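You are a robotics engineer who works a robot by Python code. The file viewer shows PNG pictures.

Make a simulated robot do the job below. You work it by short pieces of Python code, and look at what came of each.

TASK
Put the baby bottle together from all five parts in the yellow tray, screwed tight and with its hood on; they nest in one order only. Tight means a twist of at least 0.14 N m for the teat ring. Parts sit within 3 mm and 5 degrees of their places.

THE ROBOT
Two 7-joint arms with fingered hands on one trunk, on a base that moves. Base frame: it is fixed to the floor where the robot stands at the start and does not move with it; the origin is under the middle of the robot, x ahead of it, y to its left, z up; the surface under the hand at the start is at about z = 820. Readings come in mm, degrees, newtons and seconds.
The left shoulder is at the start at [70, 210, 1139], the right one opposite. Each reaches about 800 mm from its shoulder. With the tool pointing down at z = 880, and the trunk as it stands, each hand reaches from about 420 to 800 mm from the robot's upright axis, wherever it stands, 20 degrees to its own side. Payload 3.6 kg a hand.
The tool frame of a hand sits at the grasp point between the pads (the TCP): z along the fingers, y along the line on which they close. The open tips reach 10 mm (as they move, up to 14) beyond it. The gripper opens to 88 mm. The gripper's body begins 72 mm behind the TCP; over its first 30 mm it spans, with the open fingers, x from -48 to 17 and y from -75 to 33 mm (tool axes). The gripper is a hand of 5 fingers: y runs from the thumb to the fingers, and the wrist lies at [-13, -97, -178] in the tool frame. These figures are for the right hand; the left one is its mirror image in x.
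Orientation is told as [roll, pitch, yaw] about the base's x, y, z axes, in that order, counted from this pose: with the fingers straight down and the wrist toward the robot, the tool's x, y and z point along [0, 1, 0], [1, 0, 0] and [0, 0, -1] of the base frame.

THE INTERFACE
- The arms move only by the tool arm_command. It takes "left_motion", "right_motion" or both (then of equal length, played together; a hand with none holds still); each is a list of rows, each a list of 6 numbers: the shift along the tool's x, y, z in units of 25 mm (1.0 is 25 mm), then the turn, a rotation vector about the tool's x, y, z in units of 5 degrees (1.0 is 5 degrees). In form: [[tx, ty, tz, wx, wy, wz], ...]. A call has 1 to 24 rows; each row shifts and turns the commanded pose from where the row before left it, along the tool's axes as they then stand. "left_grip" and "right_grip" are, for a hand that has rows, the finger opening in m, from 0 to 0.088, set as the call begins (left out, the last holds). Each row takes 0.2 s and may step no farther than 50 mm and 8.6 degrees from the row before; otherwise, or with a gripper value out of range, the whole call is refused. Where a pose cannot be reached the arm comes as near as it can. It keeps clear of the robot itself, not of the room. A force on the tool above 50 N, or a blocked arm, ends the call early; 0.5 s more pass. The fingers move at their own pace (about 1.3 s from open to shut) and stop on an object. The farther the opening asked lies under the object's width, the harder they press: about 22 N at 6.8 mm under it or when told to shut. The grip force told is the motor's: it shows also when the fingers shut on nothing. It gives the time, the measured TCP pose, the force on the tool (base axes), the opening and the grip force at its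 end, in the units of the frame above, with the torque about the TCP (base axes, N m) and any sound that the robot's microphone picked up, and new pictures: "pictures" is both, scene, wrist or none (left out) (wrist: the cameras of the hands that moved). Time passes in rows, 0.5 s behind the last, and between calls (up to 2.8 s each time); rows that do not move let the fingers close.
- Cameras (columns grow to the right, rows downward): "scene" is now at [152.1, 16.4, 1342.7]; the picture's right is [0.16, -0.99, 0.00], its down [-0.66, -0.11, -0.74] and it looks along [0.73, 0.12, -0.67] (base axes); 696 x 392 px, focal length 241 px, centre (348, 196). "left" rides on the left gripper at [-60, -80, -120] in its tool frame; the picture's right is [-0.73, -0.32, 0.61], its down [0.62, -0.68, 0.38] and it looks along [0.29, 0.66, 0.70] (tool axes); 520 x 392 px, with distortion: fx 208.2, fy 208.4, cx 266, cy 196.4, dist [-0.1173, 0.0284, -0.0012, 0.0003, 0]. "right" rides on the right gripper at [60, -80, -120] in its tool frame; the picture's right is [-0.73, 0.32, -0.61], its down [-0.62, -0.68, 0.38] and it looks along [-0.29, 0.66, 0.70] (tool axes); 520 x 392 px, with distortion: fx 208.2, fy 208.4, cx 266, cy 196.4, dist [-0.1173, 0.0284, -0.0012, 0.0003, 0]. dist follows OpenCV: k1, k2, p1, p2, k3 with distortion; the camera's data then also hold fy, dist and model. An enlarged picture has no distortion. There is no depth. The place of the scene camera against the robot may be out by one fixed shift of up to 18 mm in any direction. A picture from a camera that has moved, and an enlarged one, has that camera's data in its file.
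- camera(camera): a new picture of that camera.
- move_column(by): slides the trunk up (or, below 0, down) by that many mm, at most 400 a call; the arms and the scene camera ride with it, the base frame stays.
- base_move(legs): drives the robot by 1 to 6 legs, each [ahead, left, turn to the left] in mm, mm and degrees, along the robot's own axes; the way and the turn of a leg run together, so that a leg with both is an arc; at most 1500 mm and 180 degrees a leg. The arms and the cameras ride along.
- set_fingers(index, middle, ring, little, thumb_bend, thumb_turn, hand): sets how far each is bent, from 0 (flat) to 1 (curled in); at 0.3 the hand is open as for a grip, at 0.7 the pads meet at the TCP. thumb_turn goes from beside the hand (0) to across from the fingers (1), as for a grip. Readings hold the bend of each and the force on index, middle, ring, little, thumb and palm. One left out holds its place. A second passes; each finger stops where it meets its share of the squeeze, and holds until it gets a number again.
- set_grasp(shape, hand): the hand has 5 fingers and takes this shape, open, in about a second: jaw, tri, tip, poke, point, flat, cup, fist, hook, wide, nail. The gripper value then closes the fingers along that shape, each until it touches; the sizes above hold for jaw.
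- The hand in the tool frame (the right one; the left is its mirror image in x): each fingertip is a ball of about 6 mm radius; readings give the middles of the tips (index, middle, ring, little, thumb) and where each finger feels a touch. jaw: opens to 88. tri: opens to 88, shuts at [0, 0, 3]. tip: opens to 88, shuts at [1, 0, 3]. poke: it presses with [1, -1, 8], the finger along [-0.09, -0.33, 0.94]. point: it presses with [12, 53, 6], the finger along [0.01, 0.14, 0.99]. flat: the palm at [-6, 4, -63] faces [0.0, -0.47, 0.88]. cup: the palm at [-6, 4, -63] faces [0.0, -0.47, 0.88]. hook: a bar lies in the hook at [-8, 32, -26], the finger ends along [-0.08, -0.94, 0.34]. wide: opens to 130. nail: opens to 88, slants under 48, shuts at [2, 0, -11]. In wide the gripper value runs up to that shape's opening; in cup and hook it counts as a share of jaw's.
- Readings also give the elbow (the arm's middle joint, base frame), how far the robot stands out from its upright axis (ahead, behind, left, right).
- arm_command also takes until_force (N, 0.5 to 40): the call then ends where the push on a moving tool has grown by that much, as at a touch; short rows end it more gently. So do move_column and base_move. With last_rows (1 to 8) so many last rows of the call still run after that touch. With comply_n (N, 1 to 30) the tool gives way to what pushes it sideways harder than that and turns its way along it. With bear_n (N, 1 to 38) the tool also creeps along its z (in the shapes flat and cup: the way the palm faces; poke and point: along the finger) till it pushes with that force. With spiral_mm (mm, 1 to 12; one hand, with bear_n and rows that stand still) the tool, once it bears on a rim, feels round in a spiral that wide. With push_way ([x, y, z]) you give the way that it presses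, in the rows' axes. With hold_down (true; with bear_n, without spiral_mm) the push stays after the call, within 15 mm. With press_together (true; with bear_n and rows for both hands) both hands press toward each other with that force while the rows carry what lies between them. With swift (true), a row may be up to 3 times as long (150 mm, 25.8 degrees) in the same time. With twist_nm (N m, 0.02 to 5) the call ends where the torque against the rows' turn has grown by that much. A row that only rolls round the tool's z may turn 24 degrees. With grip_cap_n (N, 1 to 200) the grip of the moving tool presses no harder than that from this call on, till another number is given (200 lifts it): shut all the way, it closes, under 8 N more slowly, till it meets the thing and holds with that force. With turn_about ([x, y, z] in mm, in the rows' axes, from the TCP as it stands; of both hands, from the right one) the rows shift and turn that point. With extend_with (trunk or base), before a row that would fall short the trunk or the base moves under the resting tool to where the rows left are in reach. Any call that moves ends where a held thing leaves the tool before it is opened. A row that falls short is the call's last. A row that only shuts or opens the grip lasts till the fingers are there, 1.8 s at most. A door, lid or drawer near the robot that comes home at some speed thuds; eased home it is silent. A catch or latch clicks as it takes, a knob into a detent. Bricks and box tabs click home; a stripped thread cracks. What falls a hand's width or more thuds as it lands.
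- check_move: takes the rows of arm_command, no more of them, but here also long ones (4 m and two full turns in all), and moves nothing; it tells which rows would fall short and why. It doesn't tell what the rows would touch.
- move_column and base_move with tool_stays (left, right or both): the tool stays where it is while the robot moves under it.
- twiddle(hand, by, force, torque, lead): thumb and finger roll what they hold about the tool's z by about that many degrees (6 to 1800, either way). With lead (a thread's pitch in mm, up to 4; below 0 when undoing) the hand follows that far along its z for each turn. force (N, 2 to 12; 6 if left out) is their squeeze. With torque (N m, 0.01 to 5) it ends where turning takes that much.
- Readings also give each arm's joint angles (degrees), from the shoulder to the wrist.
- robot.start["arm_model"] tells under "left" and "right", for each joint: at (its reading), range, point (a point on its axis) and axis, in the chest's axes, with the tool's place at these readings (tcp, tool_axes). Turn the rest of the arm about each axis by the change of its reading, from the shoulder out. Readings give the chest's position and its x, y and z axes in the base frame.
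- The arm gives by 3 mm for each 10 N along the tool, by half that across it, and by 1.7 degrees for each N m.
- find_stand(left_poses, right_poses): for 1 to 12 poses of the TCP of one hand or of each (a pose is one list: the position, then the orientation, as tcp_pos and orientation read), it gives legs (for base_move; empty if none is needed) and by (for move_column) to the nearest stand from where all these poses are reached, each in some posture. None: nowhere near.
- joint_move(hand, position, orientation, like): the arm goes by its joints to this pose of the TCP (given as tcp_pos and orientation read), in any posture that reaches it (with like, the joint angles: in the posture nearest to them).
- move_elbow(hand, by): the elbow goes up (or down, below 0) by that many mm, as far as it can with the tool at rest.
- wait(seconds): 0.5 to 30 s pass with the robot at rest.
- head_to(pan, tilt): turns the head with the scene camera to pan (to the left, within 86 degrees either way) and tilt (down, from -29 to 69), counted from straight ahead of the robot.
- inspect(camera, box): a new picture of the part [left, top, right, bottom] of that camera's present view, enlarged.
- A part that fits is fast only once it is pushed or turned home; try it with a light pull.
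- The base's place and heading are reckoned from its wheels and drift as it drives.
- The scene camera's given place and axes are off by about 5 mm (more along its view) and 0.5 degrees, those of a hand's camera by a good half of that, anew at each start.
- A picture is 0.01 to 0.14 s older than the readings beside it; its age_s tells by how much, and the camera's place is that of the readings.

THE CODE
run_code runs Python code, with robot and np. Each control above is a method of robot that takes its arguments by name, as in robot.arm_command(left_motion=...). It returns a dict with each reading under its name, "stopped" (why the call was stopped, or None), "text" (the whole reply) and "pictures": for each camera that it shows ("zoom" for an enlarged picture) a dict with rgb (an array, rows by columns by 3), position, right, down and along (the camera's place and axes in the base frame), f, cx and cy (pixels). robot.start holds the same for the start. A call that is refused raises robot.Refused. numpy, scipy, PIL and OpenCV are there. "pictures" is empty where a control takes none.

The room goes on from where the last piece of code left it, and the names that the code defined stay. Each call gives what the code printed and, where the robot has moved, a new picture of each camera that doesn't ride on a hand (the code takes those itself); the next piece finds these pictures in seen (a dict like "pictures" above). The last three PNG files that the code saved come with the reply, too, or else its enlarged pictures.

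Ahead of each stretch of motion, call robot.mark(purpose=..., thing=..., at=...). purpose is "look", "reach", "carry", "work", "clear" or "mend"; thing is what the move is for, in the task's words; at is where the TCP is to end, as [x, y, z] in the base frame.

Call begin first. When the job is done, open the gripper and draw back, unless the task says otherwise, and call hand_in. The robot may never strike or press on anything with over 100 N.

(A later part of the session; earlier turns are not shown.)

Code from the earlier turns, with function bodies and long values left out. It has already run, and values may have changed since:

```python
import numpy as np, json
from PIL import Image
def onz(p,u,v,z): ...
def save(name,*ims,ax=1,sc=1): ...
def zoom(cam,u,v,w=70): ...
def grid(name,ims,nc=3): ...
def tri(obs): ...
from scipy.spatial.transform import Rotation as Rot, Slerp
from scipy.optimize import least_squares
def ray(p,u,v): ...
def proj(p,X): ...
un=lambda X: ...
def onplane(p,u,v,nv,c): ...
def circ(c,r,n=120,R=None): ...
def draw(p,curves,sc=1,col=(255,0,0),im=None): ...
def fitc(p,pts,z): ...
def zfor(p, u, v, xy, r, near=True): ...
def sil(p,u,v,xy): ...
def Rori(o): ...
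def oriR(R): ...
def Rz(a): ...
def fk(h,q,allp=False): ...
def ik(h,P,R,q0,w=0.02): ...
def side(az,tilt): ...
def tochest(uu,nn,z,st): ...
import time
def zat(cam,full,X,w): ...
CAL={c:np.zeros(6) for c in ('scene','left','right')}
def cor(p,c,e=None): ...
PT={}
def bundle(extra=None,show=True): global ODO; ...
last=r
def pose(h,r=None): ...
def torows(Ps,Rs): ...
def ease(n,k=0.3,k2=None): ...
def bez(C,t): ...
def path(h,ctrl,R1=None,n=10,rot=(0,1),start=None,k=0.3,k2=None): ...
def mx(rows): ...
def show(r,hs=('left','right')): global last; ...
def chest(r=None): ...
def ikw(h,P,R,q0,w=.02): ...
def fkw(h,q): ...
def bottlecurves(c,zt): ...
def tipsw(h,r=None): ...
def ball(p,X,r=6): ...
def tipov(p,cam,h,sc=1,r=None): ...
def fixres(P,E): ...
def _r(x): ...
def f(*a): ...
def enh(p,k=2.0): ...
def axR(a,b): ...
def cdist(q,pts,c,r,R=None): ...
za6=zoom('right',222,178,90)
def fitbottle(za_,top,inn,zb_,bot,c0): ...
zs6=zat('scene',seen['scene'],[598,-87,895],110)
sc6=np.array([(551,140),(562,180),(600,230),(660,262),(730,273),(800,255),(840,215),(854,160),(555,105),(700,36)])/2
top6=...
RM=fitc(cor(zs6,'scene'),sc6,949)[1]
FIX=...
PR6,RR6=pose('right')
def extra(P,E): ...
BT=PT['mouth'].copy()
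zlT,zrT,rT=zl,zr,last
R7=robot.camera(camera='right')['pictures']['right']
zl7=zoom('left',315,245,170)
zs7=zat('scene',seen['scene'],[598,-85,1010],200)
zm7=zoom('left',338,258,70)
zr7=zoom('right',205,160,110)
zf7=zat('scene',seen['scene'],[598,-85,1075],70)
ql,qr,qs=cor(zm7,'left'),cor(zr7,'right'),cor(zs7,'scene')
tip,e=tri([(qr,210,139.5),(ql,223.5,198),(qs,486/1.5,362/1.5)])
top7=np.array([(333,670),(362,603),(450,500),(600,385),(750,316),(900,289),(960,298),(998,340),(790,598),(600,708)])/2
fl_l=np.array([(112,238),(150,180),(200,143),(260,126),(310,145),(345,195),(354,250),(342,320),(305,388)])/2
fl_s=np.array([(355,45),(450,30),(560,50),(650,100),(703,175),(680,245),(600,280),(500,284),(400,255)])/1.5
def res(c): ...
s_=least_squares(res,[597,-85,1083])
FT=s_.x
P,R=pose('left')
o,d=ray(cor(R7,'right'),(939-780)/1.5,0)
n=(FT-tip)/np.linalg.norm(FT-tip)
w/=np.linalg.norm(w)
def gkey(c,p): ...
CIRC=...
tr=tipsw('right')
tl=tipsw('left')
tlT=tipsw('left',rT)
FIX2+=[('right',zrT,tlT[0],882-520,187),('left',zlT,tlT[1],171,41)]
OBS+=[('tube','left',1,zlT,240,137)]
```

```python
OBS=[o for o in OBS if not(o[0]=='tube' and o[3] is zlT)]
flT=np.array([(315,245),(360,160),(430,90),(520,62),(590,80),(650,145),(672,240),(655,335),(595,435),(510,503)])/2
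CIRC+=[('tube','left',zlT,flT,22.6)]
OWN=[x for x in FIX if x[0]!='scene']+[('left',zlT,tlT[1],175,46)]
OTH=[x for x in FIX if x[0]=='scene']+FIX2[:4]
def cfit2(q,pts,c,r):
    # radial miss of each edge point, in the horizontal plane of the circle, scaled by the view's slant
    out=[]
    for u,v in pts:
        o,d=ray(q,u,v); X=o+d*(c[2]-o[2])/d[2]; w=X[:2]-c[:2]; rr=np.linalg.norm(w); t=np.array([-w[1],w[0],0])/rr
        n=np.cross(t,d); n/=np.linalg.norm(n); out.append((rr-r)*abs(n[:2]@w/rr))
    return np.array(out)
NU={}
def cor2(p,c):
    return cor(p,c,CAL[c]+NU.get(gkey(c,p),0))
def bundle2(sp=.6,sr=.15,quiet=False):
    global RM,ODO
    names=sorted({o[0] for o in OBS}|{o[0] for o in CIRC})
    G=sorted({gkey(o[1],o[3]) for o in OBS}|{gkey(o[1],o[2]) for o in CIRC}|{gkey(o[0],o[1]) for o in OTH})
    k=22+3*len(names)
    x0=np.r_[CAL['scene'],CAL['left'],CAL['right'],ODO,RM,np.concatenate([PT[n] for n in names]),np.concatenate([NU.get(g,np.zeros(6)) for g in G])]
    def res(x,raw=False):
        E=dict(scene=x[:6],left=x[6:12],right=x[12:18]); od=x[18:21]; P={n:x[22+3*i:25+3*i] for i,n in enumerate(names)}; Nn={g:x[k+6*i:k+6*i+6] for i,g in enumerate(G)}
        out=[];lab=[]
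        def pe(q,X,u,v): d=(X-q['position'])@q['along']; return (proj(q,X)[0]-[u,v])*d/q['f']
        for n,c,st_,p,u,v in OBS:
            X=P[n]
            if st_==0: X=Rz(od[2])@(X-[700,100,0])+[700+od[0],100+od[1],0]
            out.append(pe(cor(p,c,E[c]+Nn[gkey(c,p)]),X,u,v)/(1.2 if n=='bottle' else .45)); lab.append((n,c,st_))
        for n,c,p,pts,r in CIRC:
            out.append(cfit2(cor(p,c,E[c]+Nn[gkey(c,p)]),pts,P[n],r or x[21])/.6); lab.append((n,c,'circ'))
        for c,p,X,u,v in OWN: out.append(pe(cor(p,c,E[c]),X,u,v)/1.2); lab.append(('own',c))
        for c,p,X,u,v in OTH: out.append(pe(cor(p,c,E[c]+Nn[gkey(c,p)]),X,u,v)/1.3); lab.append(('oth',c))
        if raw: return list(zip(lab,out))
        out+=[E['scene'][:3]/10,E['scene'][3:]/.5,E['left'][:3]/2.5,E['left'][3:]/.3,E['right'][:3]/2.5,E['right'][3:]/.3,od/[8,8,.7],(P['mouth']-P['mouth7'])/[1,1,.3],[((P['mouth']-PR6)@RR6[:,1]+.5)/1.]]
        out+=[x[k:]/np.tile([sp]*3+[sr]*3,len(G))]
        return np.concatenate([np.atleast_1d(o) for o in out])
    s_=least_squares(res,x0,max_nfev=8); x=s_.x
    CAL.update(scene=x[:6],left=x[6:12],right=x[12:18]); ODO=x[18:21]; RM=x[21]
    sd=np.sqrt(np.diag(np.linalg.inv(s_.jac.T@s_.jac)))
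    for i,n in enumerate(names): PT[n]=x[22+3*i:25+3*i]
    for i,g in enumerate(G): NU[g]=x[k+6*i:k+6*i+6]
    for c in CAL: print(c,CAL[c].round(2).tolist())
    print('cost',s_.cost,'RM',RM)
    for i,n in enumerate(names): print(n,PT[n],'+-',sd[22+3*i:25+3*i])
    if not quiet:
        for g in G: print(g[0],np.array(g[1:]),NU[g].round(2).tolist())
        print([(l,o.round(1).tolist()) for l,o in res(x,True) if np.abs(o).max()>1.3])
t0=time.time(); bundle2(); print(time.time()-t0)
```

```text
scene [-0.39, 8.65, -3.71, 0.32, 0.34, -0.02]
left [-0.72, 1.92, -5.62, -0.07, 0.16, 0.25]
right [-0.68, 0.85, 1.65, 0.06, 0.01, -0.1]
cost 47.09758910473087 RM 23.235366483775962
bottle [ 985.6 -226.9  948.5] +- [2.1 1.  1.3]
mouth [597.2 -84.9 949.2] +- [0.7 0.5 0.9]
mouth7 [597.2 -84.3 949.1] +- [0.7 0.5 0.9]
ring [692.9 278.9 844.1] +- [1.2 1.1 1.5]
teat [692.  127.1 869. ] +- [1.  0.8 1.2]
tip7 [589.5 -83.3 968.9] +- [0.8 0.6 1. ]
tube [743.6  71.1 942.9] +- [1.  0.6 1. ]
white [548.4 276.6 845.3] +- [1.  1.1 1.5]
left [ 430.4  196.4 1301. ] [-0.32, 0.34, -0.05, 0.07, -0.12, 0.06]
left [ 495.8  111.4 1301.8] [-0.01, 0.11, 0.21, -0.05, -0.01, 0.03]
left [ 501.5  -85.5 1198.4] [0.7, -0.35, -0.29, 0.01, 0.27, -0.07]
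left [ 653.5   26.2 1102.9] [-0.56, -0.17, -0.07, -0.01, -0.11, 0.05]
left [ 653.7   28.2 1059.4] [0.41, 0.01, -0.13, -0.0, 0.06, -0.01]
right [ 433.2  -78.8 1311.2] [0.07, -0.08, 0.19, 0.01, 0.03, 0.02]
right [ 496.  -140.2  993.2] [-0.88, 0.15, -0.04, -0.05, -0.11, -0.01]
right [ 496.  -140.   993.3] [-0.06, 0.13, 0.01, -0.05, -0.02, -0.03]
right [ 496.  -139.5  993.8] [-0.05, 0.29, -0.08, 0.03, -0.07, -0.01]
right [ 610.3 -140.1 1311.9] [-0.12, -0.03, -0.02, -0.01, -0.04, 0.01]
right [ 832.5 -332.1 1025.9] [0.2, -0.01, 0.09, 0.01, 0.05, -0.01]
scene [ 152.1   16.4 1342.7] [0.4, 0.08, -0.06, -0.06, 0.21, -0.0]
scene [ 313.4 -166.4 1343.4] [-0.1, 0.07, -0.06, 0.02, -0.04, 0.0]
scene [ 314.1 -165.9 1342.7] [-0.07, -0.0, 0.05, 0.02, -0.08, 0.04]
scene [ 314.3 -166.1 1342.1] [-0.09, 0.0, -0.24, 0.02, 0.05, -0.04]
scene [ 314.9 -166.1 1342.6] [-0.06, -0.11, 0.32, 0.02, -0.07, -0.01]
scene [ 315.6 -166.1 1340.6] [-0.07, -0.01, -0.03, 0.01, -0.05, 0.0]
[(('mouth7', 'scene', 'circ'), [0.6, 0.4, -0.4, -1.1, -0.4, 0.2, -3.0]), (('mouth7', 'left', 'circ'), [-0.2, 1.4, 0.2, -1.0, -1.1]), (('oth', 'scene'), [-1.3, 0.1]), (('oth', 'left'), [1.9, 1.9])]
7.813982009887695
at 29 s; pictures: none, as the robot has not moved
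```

```python
tip=PT['tip7']; BT=PT['mouth7'].copy()
def res(c):
    n=c-tip; R=axR(n[0]/n[2],n[1]/n[2])
    return np.r_[cdist(cor2(zl7,'left'),fl_l,c,22.5,R),cdist(cor2(zf7,'scene'),fl_s,c,22.5,R)]
s_=least_squares(res,[597,-85,1083]); FT=s_.x; f('flange',FT,s_.fun,'len',np.linalg.norm(FT-tip),'tilt',np.degrees((FT-tip)[:2]/(FT-tip)[2]))
P,R=pose('left'); f('tool',R.T@(FT-P),R.T@(tip-P))
def res(x):
    R=axR(*x[3:]); return np.r_[cdist(cor2(zl7,'left'),fl_l,x[:3],22.5,R),cdist(cor2(zf7,'scene'),fl_s,x[:3],22.5,R)]
s_=least_squares(res,[597,-85,1083,0,0],x_scale=[1,1,1,.01,.01]); f('free',s_.x[:3],np.degrees(s_.x[3:]),s_.fun)
```

```text
flange [598.9, -82.2, 1084.8] [0.0, -0.0, -0.5, -0.2, -0.1, 0.1, 0.1, -0.1, -0.6, 0.6, 0.5, 0.2, -0.3, -0.1, 0.4, 0.3, 0.4, 0.1] len 116.4 tilt [4.6, 0.5]
tool [2.5, -2.4, -5.9] [-3.3, -9.1, 110.1]
free [599.3, -82.2, 1084.6] [4.5, -1.6] [-0.1, 0.1, -0.1, 0.1, -0.0, 0.0, 0.0, 0.0, -0.2, 0.0, 0.0, 0.0, -0.1, 0.1, -0.0, -0.2, 0.1, 0.2]
at 29 s; pictures: none, as the robot has not moved
```

```python
def align(h,Fp,n,Ft,nt=(0,0,1),dyaw=0):
    P,R=pose(h); n=n/np.linalg.norm(n); nt=np.array(nt,float); v=np.cross(n,nt); Q=Rz(dyaw)@Rot.from_rotvec(v/(np.linalg.norm(v)+1e-12)*np.arcsin(np.linalg.norm(v))).as_matrix()
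    return np.array(Ft)+Q@(P-Fp),Q@R
E,RE=align('left',FT,FT-tip+[0,-1,0],np.r_[BT[:2],990])
robot.mark(purpose='carry',thing='vent tube',at=[E[0],E[1],948])
Pl,Rl=path('left',[[E[0],E[1],1050],E],RE,n=9,rot=(0,.5))
r=robot.arm_command(left_motion=torows(Pl,Rl)); show(r); f(E)
zr8=zoom('right',200,150,160); zl8=zoom('left',295,245,150); zs8=zat('scene',seen['scene'],[598,-85,965],110)
save('a.png',enh(zr8,.8)['rgb'],sc=2); save('b.png',enh(zl8,.8)['rgb'],sc=2); save('c.png',zs8['rgb'],sc=1.5)
```

```text
t 31.5 stopped: None
left tcp_pos=[599.4, -89.1, 984.3] orientation=[2.4, -3.6, -35.2] force=[1.2, 0.2, -1.3] wrist_torque=[0.01, 0.01, 0.02] finger_gap=31.3 gripper_force=8.4 finger forces=[3.4, 4.6, 0.0, 0.0, 8.0, 0.0] fingertips=[[-7.2, 19.0, 3.0], [7.4, 20.2, 3.4], [21.1, -4.5, -55.4], [31.0, -4.5, -58.8], [-1.5, -25.2, 3.2]] joint angles=[109.5, 31.2, -107.5, 119.3, 73.9, -42.1, 39.3] elbow=[346.9, 208.9, 1219.8]
right tcp_pos=[597.0, -85.0, 888.8] orientation=[64.4, -0.6, -17.9] force=[0.2, -0.2, 2.0] wrist_torque=[-0.01, -0.01, 0.01] finger_gap=47.0 gripper_force=21.9 finger forces=[11.1, 7.1, 3.1, 0.1, 21.3, 0.1] fingertips=[[5.8, 31.1, 4.4], [-7.9, 33.0, 3.9], [-22.9, 31.1, -0.3], [-35.6, 27.4, -9.9], [0.9, -32.3, 3.3]] joint angles=[-6.8, 12.2, -37.0, 132.7, -30.8, -58.8, 107.3] elbow=[339.5, -455.8, 833.3]
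["left joints allow a turn about the tool's z of: [110.0, -130.0]"] [182.7, -240.4, 1138.5]
[598.1, -87.8, 984.1]
at 32 s; pictures: scene, a.png, b.png, c.png
```

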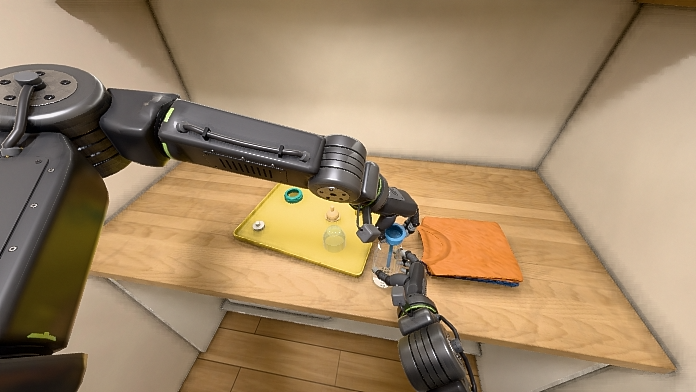

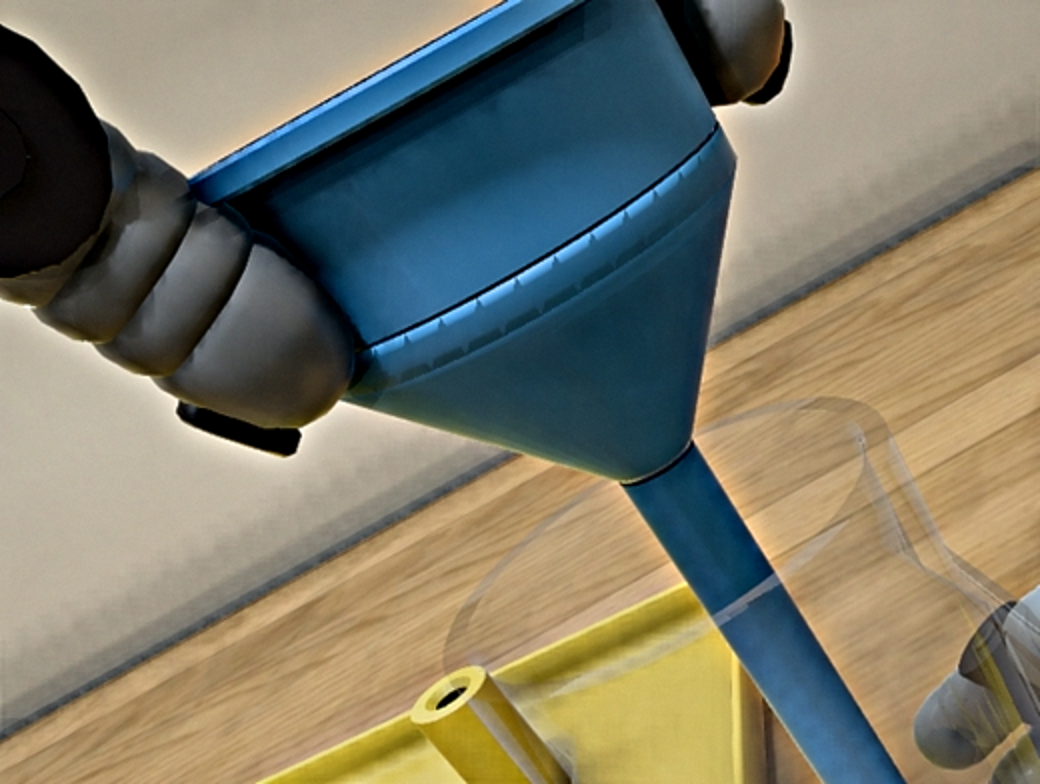

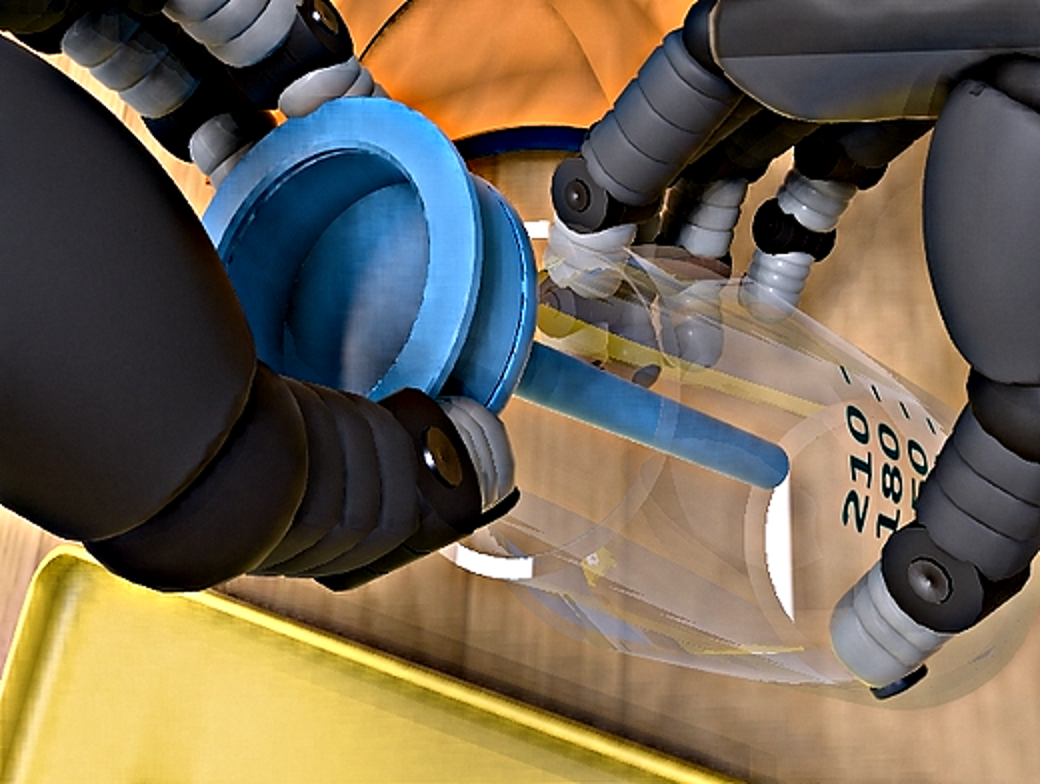

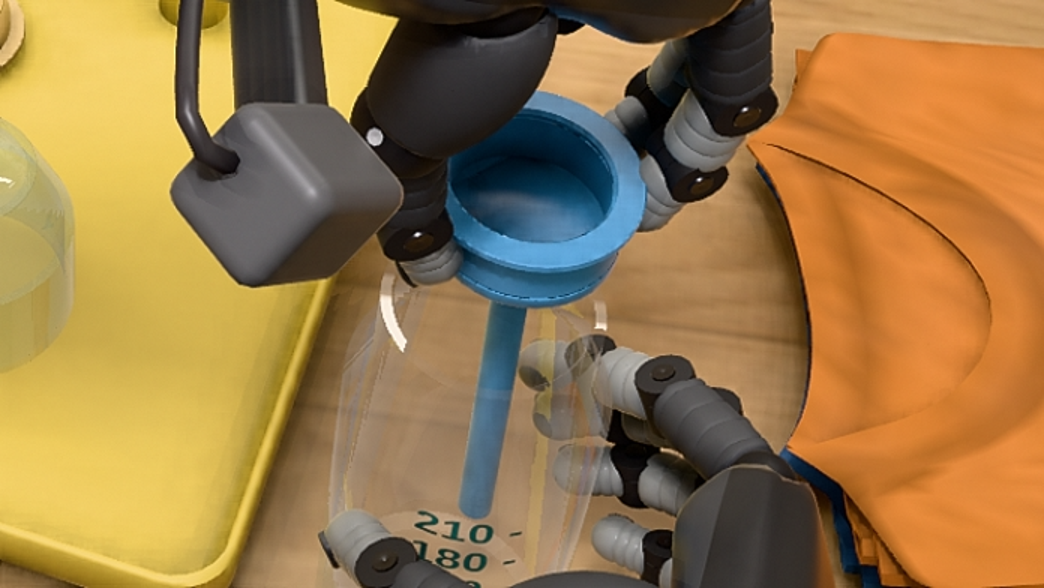

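```python
qr,ql,qs=cor(zr8,'right'),cor(zl8,'left'),cor(zs8,'scene')
mr=np.array([(443,662),(465,605),(520,545),(600,484),(700,428),(790,399),(850,400),(885,425),(780,584),(717,625)])/2
s_=least_squares(lambda c:cdist(qr,mr,c,RM),BT); f('mouth right',s_.x,s_.fun); M=s_.x
ml=np.array([(455,562),(490,576),(532,579),(549,221),(523,220),(678,400),(640,520)])/2
def fxy(q,pts,z,r,c0=None):
    s_=least_squares(lambda c:cfit2(q,pts,np.r_[c,z],r),BT[:2] if c0 is None else c0); return s_.x,s_.fun
m_l=fxy(ql,ml,M[2],RM); m_s=fxy(qs,np.array([(381,290),(385,320),(403,352),(607,310),(606,330),(480,395)])/1.5,M[2],RM); f('left',m_l,'scene',m_s)
def shift(q,m): 
    q=dict(q); q['position']=q['position']+np.r_[M[:2]-m[0],0]; return q
ql2,qs2=shift(ql,m_l),shift(qs,m_s)
fl_l=np.array([(205,215),(245,155),(300,117),(365,97),(425,115),(465,170),(475,240),(460,325),(418,392)])/2
fl_s=np.array([(540,91),(600,115),(635,155),(646,195),(620,245),(540,266),(470,243)])/1.5
def linem(q,u,v,c,n):
    o,d=ray(q,u,v); w=np.cross(d,n); return (o-c)@w/np.linalg.norm(w)
def res(x):
    R=axR(*x[3:]); c=x[:3]; n=R[:,2]
    pe=lambda q,X,u,v:(proj(q,X)[0]-[u,v])*((X-q['position'])@q['along'])/q['f']
    return np.r_[cdist(ql2,fl_l,c,22.5,R)*.5,cdist(qs2,fl_s,c,22.5,R)*.5,linem(qr,657/2,463/2,c,n),linem(qr,850/2,784/2,c,n),linem(qr,200/2+250/2,90/2-5,c,n)*0,pe(ql2,c-116*n,768/2,466/2),pe(qs2,c-116*n,474/1.5,506/1.5),pe(qr,c-36*n,657/2,463/2)*.3]
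s_=least_squares(res,[597,-85,990,0,0],x_scale=[1,1,1,.01,.01]); f('funnel',s_.x[:3],np.degrees(s_.x[3:]),s_.fun); X8=s_.x
f('body r by right cam',sil(qr,735/2,160/2,X8[:2]),sil(qr,342/2,400/2,X8[:2]),sil(qr,715/2,122/2,X8[:2]),sil(qr,355/2,350/2,X8[:2]))
```

```text
mouth right [597.3, -85.7, 948.7] [0.1, -0.1, -0.2, -0.2, 0.1, 0.2, 0.0, -0.0, 0.0, -0.1]
left [[598.7, -85.2], [0.4, 0.4, 0.4, 0.6, 1.1, -0.4, 0.7]] scene [[597.9, -84.5], [0.2, 0.2, 0.2, 0.4, 0.1, -0.2]]
funnel [597.6, -87.9, 992.2] [-0.1, 1.0] [0.1, 0.1, -0.2, -0.0, 0.1, 0.1, -0.0, -0.2, -0.7, -0.1, -0.2, -0.4, -0.1, 0.2, 0.2, -0.1, 0.2, -0.9, 0.0, 0.4, 0.4, -0.2, -0.3, -0.2, -0.2]
body r by right cam [19.4, 974.6] [18.1, 973.1] [19.3, 977.8] [15.0, 975.7]
at 32 s; pictures: none, as the robot has not moved
```

```python
P,R=pose('left'); print(tipsw('left')[[0,1,4]])
D=np.array([-.3,2.4,0])
Ps=[P]+[P+D*min(1,(i+1)/3)-[0,0,z] for i,z in enumerate([2,6,11,15,18,20,22,23.5,25,26.5,28])]
r=robot.arm_command(left_motion=torows(Ps,[R]*len(Ps)),until_force=2.5); show(r)
zr9=zoom('right',215,170,140); zl9=zoom('left',285,240,150)
save('a.png',enh(zr9,.8)['rgb'],sc=2); save('b.png',enh(zl9,.8)['rgb'],sc=2)
```

```text
[[ 611.  -105.9  982.2]
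 [ 620.4  -94.7  982.5]
 [ 578.2  -75.8  979.5]]
t 34.1 stopped: None
left tcp_pos=[597.9, -85.5, 957.0] orientation=[2.4, -3.6, -35.2] force=[-0.8, -0.1, 0.0] wrist_torque=[0.01, -0.01, -0.01] finger_gap=31.3 gripper_force=7.5 finger forces=[3.1, 4.7, 0.1, 0.0, 8.2, 0.0] fingertips=[[-7.2, 19.0, 3.0], [7.4, 20.2, 3.4], [21.1, -4.5, -55.4], [31.0, -4.5, -58.8], [-1.5, -25.2, 3.2]] joint angles=[106.9, 31.3, -110.0, 119.8, 68.2, -40.2, 42.0] elbow=[354.0, 209.1, 1208.8]
right tcp_pos=[597.0, -84.9, 888.6] orientation=[64.5, -0.8, -17.9] force=[-0.4, 0.6, 1.3] wrist_torque=[-0.04, -0.05, 0.0] finger_gap=47.0 gripper_force=21.6 finger forces=[11.1, 7.1, 3.0, 0.1, 21.1, 0.1] fingertips=[[5.8, 31.1, 4.4], [-7.9, 33.0, 3.9], [-22.9, 31.1, -0.3], [-35.6, 27.4, -9.9], [0.9, -32.3, 3.3]] joint angles=[-6.7, 12.2, -37.0, 132.7, -30.8, -58.9, 107.2] elbow=[339.5, -455.8, 833.3]
["left joints allow a turn about the tool's z of: [110.0, -140.0]"] [184.6, -240.6, 1138.4]
at 34 s; pictures: scene, a.png, b.png
```

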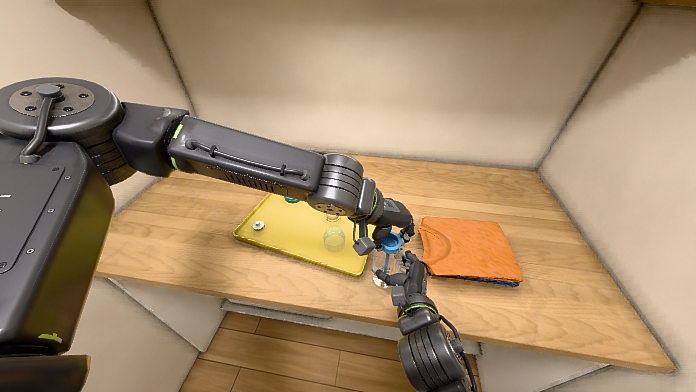

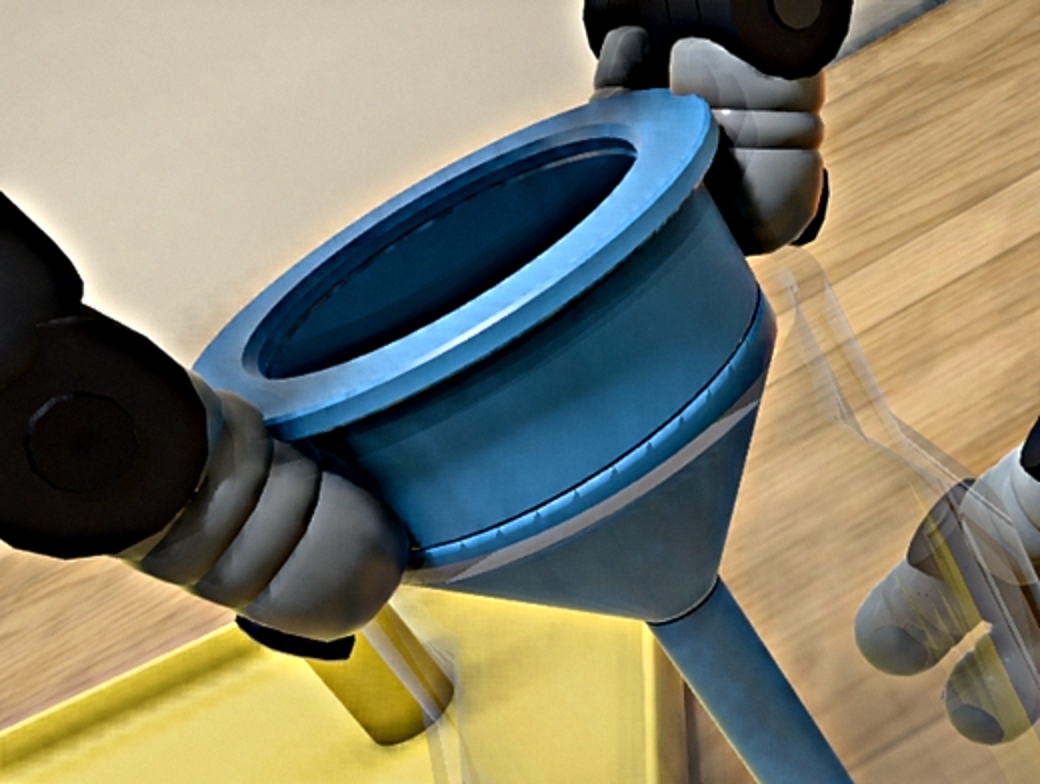

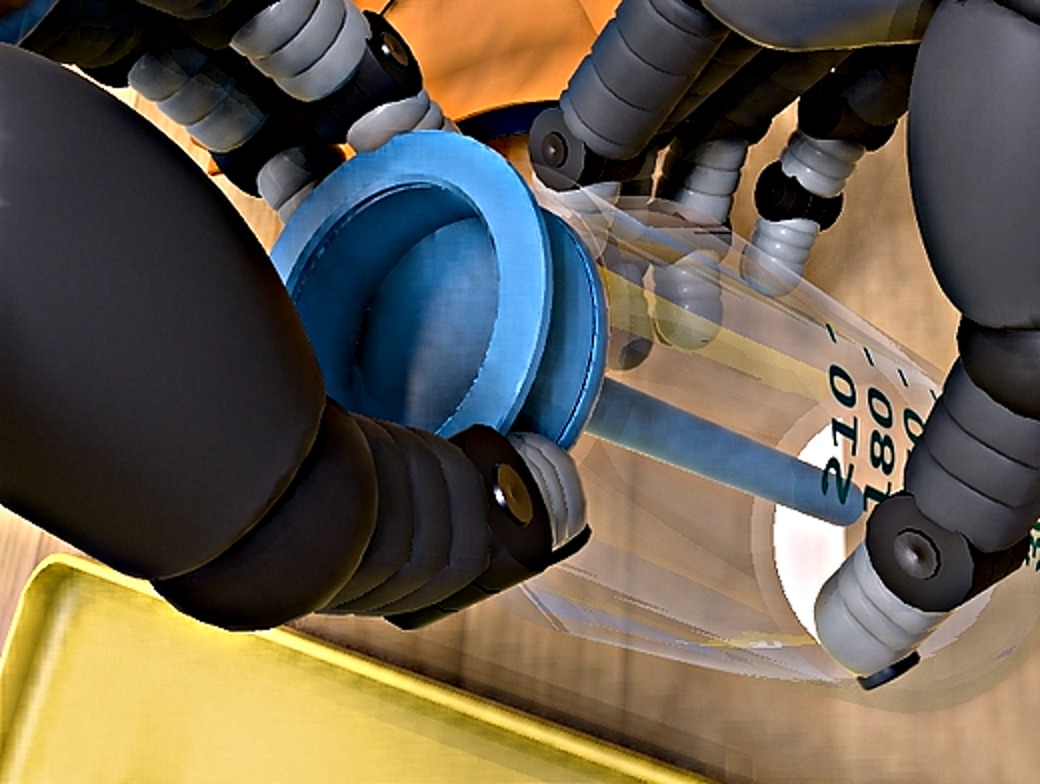

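```python
robot.mark(purpose='clear',thing='vent tube',at=[598,-85,990])
r=robot.arm_command(left_motion=[[0]*6],left_grip=0.058); show(r)
zr9=zoom('right',215,170,140); zl9=zoom('left',285,240,150)
save('a.png',enh(zr9,.5)['rgb'],sc=2); save('b.png',enh(zl9,.5)['rgb'],sc=2)
```

```text
t 35.8 stopped: None
left tcp_pos=[597.9, -85.5, 956.7] orientation=[2.4, -3.6, -35.2] force=[0.5, -0.2, 0.0] wrist_torque=[0.0, -0.03, -0.02] finger_gap=57.9 gripper_force=0.1 finger forces=[0.1, 0.1, 0.0, 0.0, 0.0, 0.0] fingertips=[[-8.0, 35.2, 3.5], [7.3, 35.2, 2.7], [21.1, -5.4, -46.7], [29.1, -7.2, -52.3], [-0.5, -36.1, 2.9]] joint angles=[106.9, 31.3, -110.0, 119.8, 68.1, -40.2, 42.0] elbow=[354.0, 209.1, 1208.8]
right tcp_pos=[597.0, -84.9, 888.6] orientation=[64.5, -0.8, -17.9] force=[-0.3, -0.7, 1.5] wrist_torque=[0.01, -0.01, -0.02] finger_gap=46.7 gripper_force=22.0 finger forces=[11.3, 7.2, 3.0, 0.1, 21.2, 0.0] fingertips=[[5.8, 31.1, 4.4], [-7.9, 33.0, 3.9], [-22.9, 31.1, -0.3], [-35.6, 27.4, -9.9], [0.9, -32.3, 3.3]] joint angles=[-6.7, 12.2, -37.0, 132.7, -30.8, -58.9, 107.2] elbow=[339.5, -455.8, 833.3]
["left joints allow a turn about the tool's z of: [110.0, -140.0]"] [184.6, -240.5, 1138.4]
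at 36 s; pictures: scene, a.png, b.png
```

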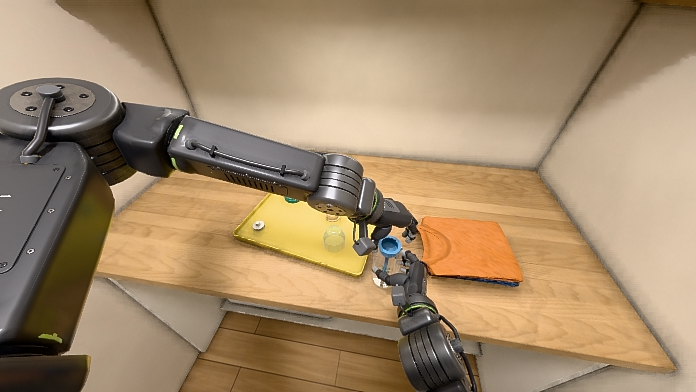

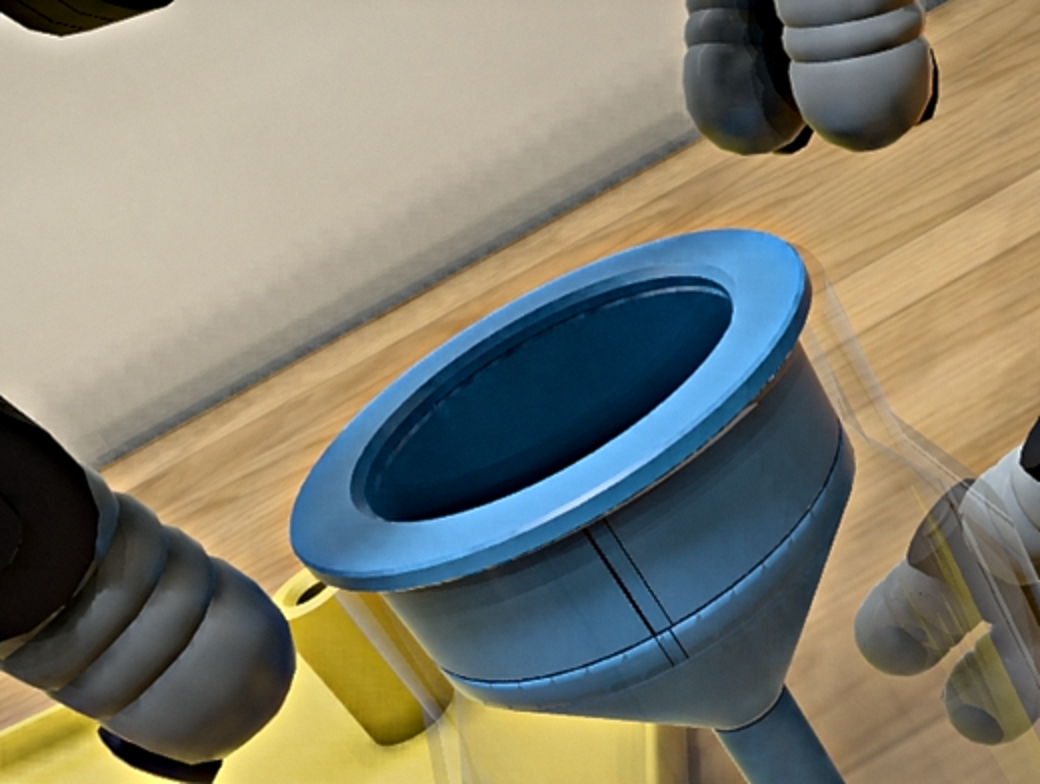

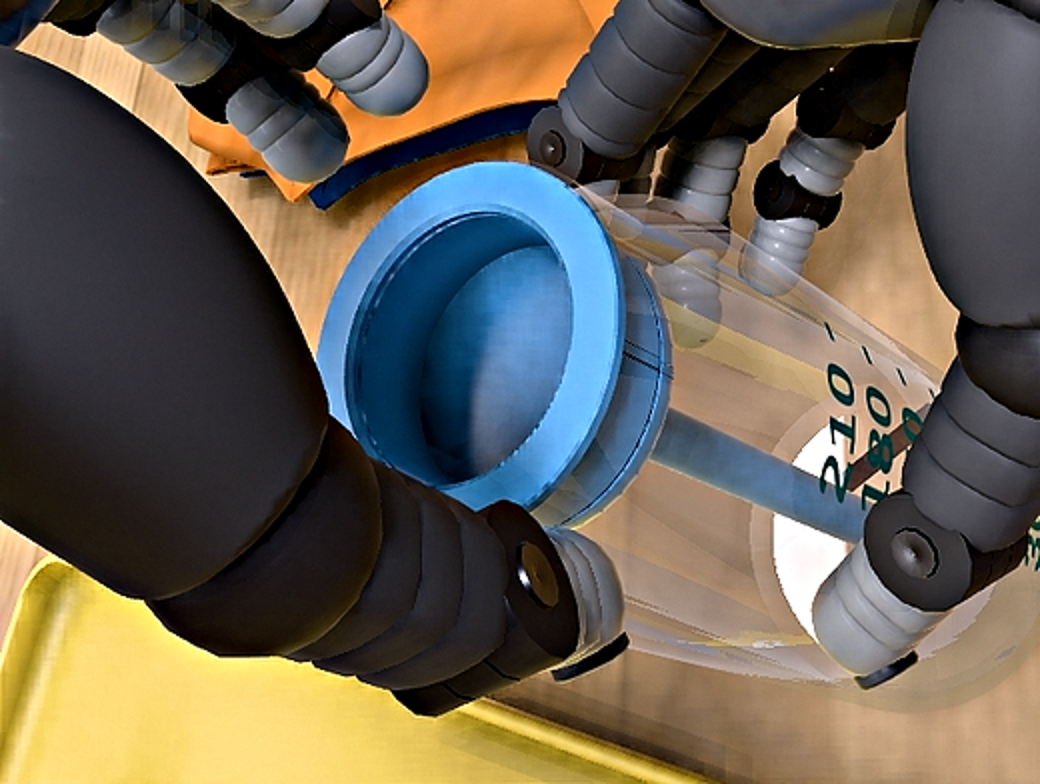

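```python
r9=last; zs9=zat('scene',seen['scene'],[598,-85,950],60)
e_r=np.array([(290,535),(305,480),(380,392),(500,305),(620,250),(730,229),(790,243),(806,285),(770,350),(680,425),(560,505),(430,562),(350,574),(305,562)])/2
e_l=np.array([(317,350),(345,270),(400,205),(460,170),(515,162),(570,185),(608,240),(620,310),(605,395),(565,465),(530,500)])/2
save('c.png',zs9['rgb'],sc=1.5)
qr,ql=cor(zr9,'right'),cor(zl9,'left')
def res(x): R=axR(*x[4:]); return np.r_[cdist(qr,e_r,x[:3],x[3],R),cdist(ql,e_l,x[:3],x[3],R)]
s_=least_squares(res,[597,-85,951,22.5,0,0],x_scale=[1,1,1,1,.01,.01]); f(s_.x[:4],np.degrees(s_.x[4:]),s_.fun)
for q,e in((qr,e_r),(ql,e_l)):
    s_=least_squares(lambda c:cdist(q,e,c,22.5),[597,-85,951]); f(s_.x,s_.fun)
```

```text
[598.7, -83.5, 949.6, 22.9] [-0.1, -0.5] [-0.3, -0.2, 0.0, 0.3, 0.4, 0.5, 0.9, 0.9, 0.3, -0.6, -0.5, -0.1, -0.1, -0.2, 0.1, -0.1, -0.7, -0.8, -0.6, -0.4, -0.2, 0.0, 0.3, 0.4, 0.4]
[595.7, -85.8, 951.2] [-0.1, -0.1, 0.0, 0.1, 0.0, -0.2, -0.1, 0.3, 0.2, -0.5, -0.3, 0.1, 0.1, 0.1]
[596.7, -82.9, 951.4] [0.3, 0.2, -0.3, -0.3, -0.0, 0.2, 0.1, 0.1, 0.1, -0.1, -0.2]
at 36 s; pictures: c.png
```

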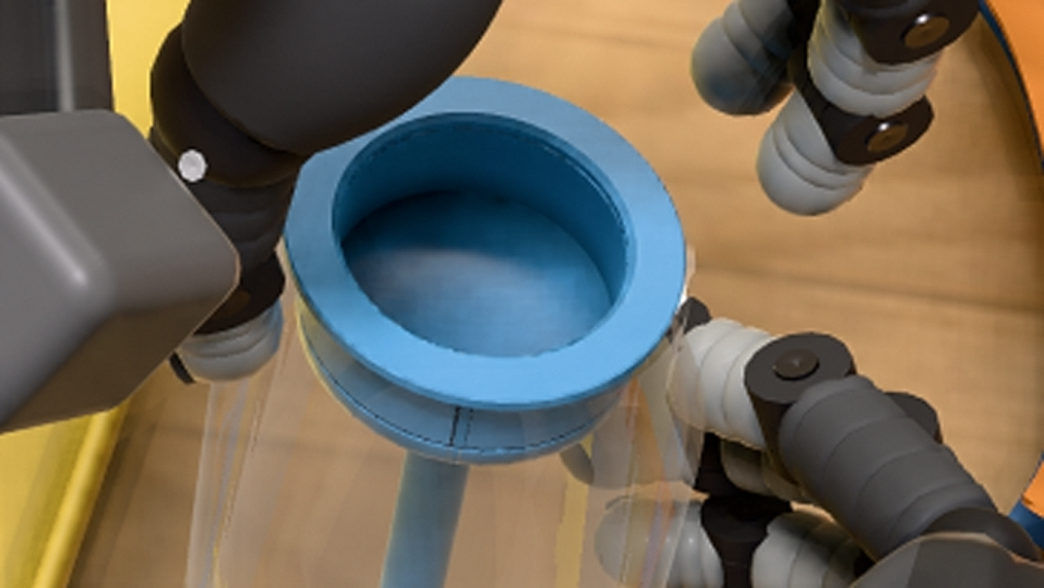

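```python
e_s=np.array([(284,240),(300,170),(450,77),(540,84),(620,130),(670,195),(686,260),(660,335),(590,385),(490,400),(400,375),(320,310)])/1.5
CIRC+=[('fl9','right',zr9,e_r,22.5),('fl9','left',zl9,e_l,22.5),('fl9','scene',zs9,e_s,22.5)]; PT['fl9']=np.array([596,-85,951.3])
tl=tipsw('left',r9)
OWN+=[('left',zl9,tl[0],381/2,70/2),('left',zl9,tl[1],302/2,137/2)]
OTH+=[('right',zr9,tl[0],862/2,85/2),('right',zr9,tl[1],745/2,88/2),('scene',zs9,tl[0],812/1.5,165/1.5),('scene',zs9,tl[1],738/1.5,65/1.5)]
GW=np.array([548.4,276.6,845.5]); YW=0
robot.mark(purpose='reach',thing='vent insert',at=GW.tolist())
P,R=pose('left')
Pl,Rl=path('left',[P+[0,0,60],P+[-5,30,70],GW+[0,-20,130],GW+[0,0,32]],Rori([0,0,YW]),n=18,rot=(.05,.9))
rl=torows(Pl,Rl); f(Pl); print(mx(rl)); c=robot.check_move(left_motion=rl)['text']; print(c)
assert c.startswith('every')
r=robot.arm_command(left_motion=rl); show(r,['left'])
L10=robot.camera(camera='left')['pictures']['left']; R10=robot.camera(camera='right')['pictures']['right']
zl10=zat('left',L10,[548,277,838],70); zr10=zat('right',R10,[548,277,855],110); zs10=zat('scene',seen['scene'],[548,277,850],70)
save('a.png',zl10['rgb'],sc=2); save('b.png',zr10['rgb'],sc=2); save('c.png',zs10['rgb'],sc=1.5)
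```

```text
[[597.9, -85.5, 956.7], [597.8, -85.2, 965.4], [597.3, -81.4, 981.0], [594.9, -65.6, 995.7], [591.2, -40.3, 1001.8], [587.1, -12.2, 1002.4], [583.1, 16.1, 1000.1], [579.1, 44.2, 996.0], [575.2, 72.0, 990.5], [571.3, 99.6, 983.9], [567.5, 127.0, 976.1], [563.8, 153.9, 967.1], [560.2, 180.4, 956.8], [556.8, 206.3, 944.9], [553.6, 230.8, 930.9], [550.9, 251.7, 915.3], [549.2, 266.5, 899.2], [548.5, 274.2, 885.5], [548.4, 276.6, 877.5]]
(np.float64(28.664491583906308), np.float64(2.762000673444438))
every row is in reach
left fingertips at the last pose, as now bent (base frame): [[585.0, 269.0, 875.0], [585.0, 284.0, 875.0], [543.0, 298.0, 925.0], [542.0, 307.0, 930.0], [514.0, 277.0, 875.0]]
t 40.3 stopped: None
left tcp_pos=[549.5, 278.8, 877.7] orientation=[0.1, -0.3, -0.1] force=[0.4, 0.6, 1.1] wrist_torque=[0.0, -0.04, 0.02] finger_gap=57.9 gripper_force=0.0 finger forces=[0.0, 0.0, 0.1, 0.0, 0.0, 0.1] fingertips=[[-8.0, 35.2, 3.5], [7.3, 35.2, 2.7], [21.1, -5.4, -46.7], [29.1, -7.2, -52.3], [-0.5, -36.1, 2.9]] joint angles=[102.6, 68.3, -120.7, 99.3, 85.3, -33.5, 9.7] elbow=[172.6, 283.4, 1155.3]
["left joints allow a turn about the tool's z of: [0.0, -120.0]"] [182.1, -239.6, 1136.7]
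at 40 s; pictures: scene, a.png, b.png, c.png
```

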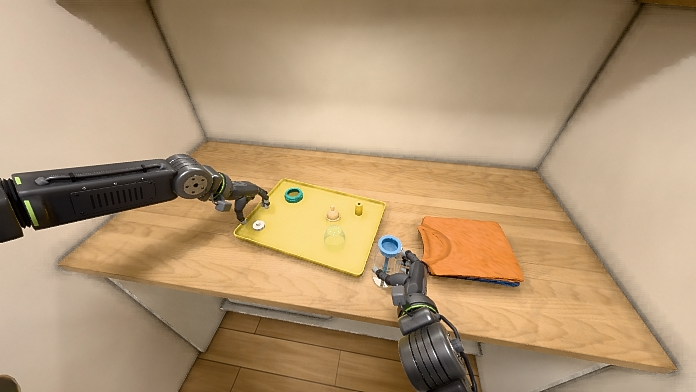

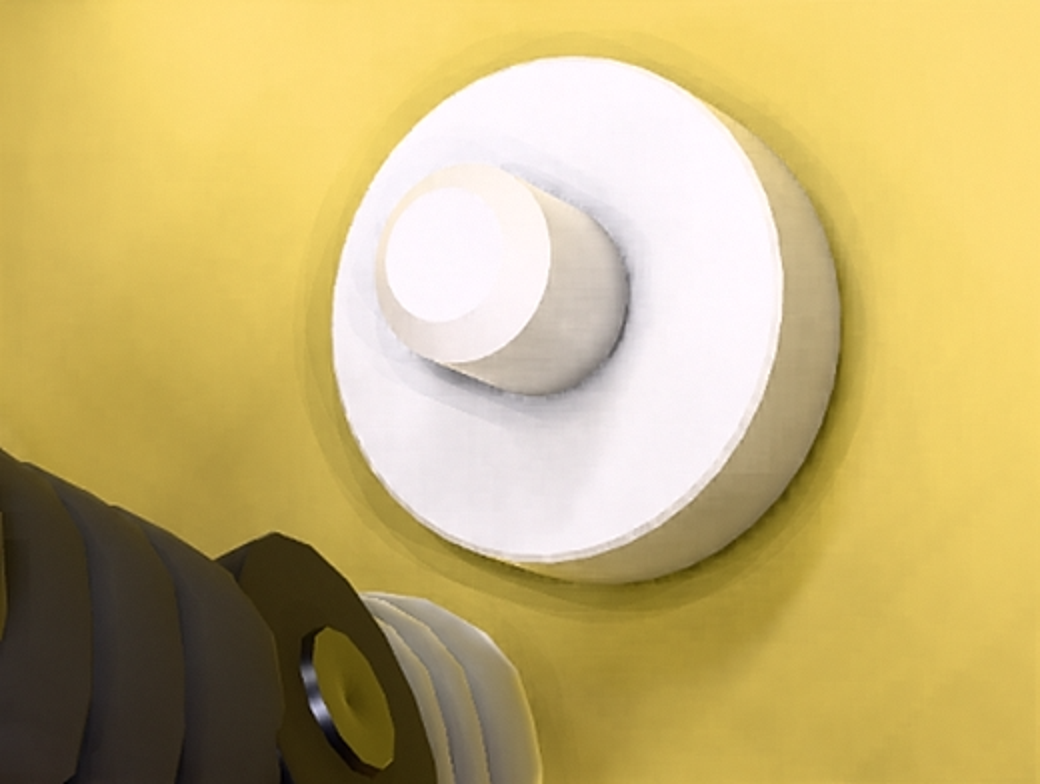

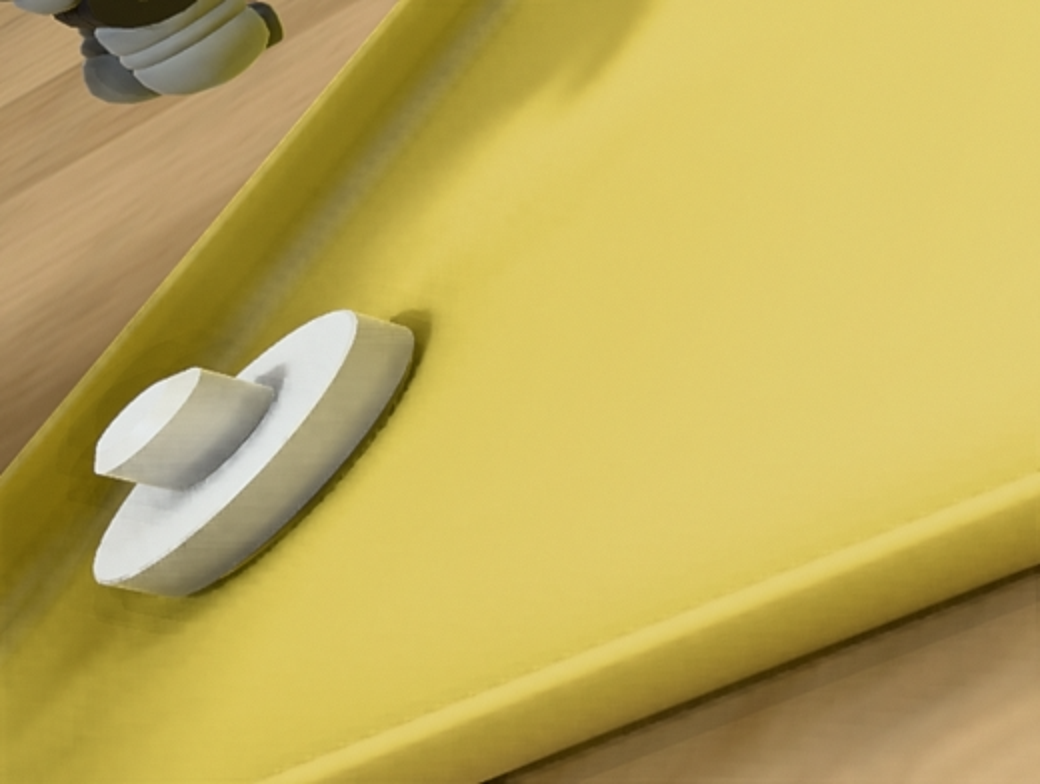

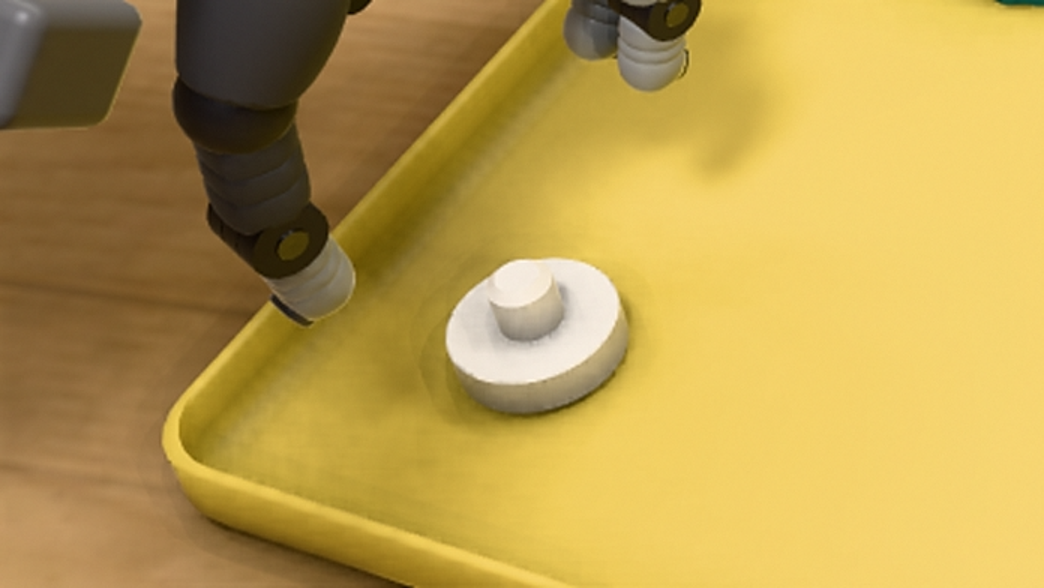

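```python
r10=last; tl=tipsw('left')
OBS+=[('white','left',1,zl10,222,127.5),('white','scene',1,zs10,519/1.5,279/1.5),('white','right',1,zr10,70,207)]
OTH+=[('scene',zs10,tl[0],650/1.5,62/1.5),('scene',zs10,tl[1],592/1.5,33/1.5)]
bundle2(quiet=True)
q=cor2(zl10,'left'); W=PT['white']
dw=np.array([(332,330),(360,200),(440,105),(570,56),(680,85),(755,165),(783,280),(755,410),(670,515),(550,562),(440,540),(365,460)])/2
def res(x): return np.r_[cfit2(q,dw,np.r_[W[:2],x[0]],x[1])]
s_=least_squares(res,[835,15.5]); f('disc z,r',s_.x,s_.fun)
f('disc bottom',zfor(q,838/2,340/2,W[:2],s_.x[1]),zfor(q,740/2,540/2,W[:2],s_.x[1]),'knob r',sil(q,530/2,181/2,W[:2]),sil(q,470/2,379/2,W[:2]),'chamfer z',zfor(q,550/2,260/2,W[:2],6))
print(NU[gkey('left',zl10)].round(2))
```

```text
scene [-0.88, 8.61, -2.8, 0.31, 0.41, -0.01]
left [-0.27, 1.82, -5.27, -0.07, 0.19, 0.26]
right [-1.1, 0.8, 1.89, 0.04, 0.04, -0.1]
cost 54.67853069787426 RM 23.1627394531282
bottle [ 985.  -227.1  948.7] +- [2.  0.9 1.3]
fl9 [596.8 -84.1 950.7] +- [0.9 0.5 0.8]
mouth [597.  -84.9 949.4] +- [0.7 0.5 0.8]
mouth7 [596.9 -84.3 949.3] +- [0.7 0.5 0.8]
ring [692.8 277.7 844.6] +- [1.  0.9 1.3]
teat [691.8 126.3 869.4] +- [0.9 0.6 1. ]
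tip7 [589.3 -83.3 969.1] +- [0.8 0.5 0.9]
tube [743.3  70.6 943.2] +- [0.9 0.6 0.9]
white [548.8 275.5 845.9] +- [0.8 0.9 1.2]
disc z,r [833.6, 15.7] [-0.2, 0.1, 0.1, 0.3, 0.4, 0.4, 0.1, -0.1, -0.3, -0.3, -0.1, -0.3]
disc bottom 825.5 825.4 knob r [6.5, 841.2] [5.8, 838.5] chamfer z 843.8
[-0.2  0.4 -0.1 -0.1 -0.   0. ]
at 40 s; pictures: none, as the robot has not moved
```

```python
GW=np.array([548.5,275.6,844.3])
Pl,Rl=path('left',[GW+[0,0,12],GW+[0,0,1]],Rori([0,0,YW]),n=6)
r=robot.arm_command(left_motion=torows(Pl,Rl),left_grip=0.026); show(r,['left'])
zl=zoom('left',275,240,110); zs=zat('scene',seen['scene'],[548,277,845],60)
save('a.png',zl['rgb'],sc=2); save('c.png',zs['rgb'],sc=1.5)
```

```text
t 42.0 stopped: None
left tcp_pos=[548.2, 272.1, 845.3] orientation=[-0.2, 0.3, 0.0] force=[0.7, 0.4, -0.1] wrist_torque=[-0.03, 0.0, 0.0] finger_gap=27.2 gripper_force=0.1 finger forces=[0.0, 0.0, 0.0, 0.0, 0.1, 0.0] fingertips=[[-6.8, 19.5, 3.1], [6.5, 18.4, 2.9], [20.9, -6.0, -46.9], [30.4, -6.7, -51.0], [0.3, -19.0, 2.3]] joint angles=[99.1, 66.3, -123.0, 97.7, 82.6, -28.7, 12.2] elbow=[184.4, 283.4, 1145.8]
["left joints allow a turn about the tool's z of: [0.0, 0.0]"] [183.3, -239.9, 1140.1]
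at 42 s; pictures: scene, a.png, c.png
```

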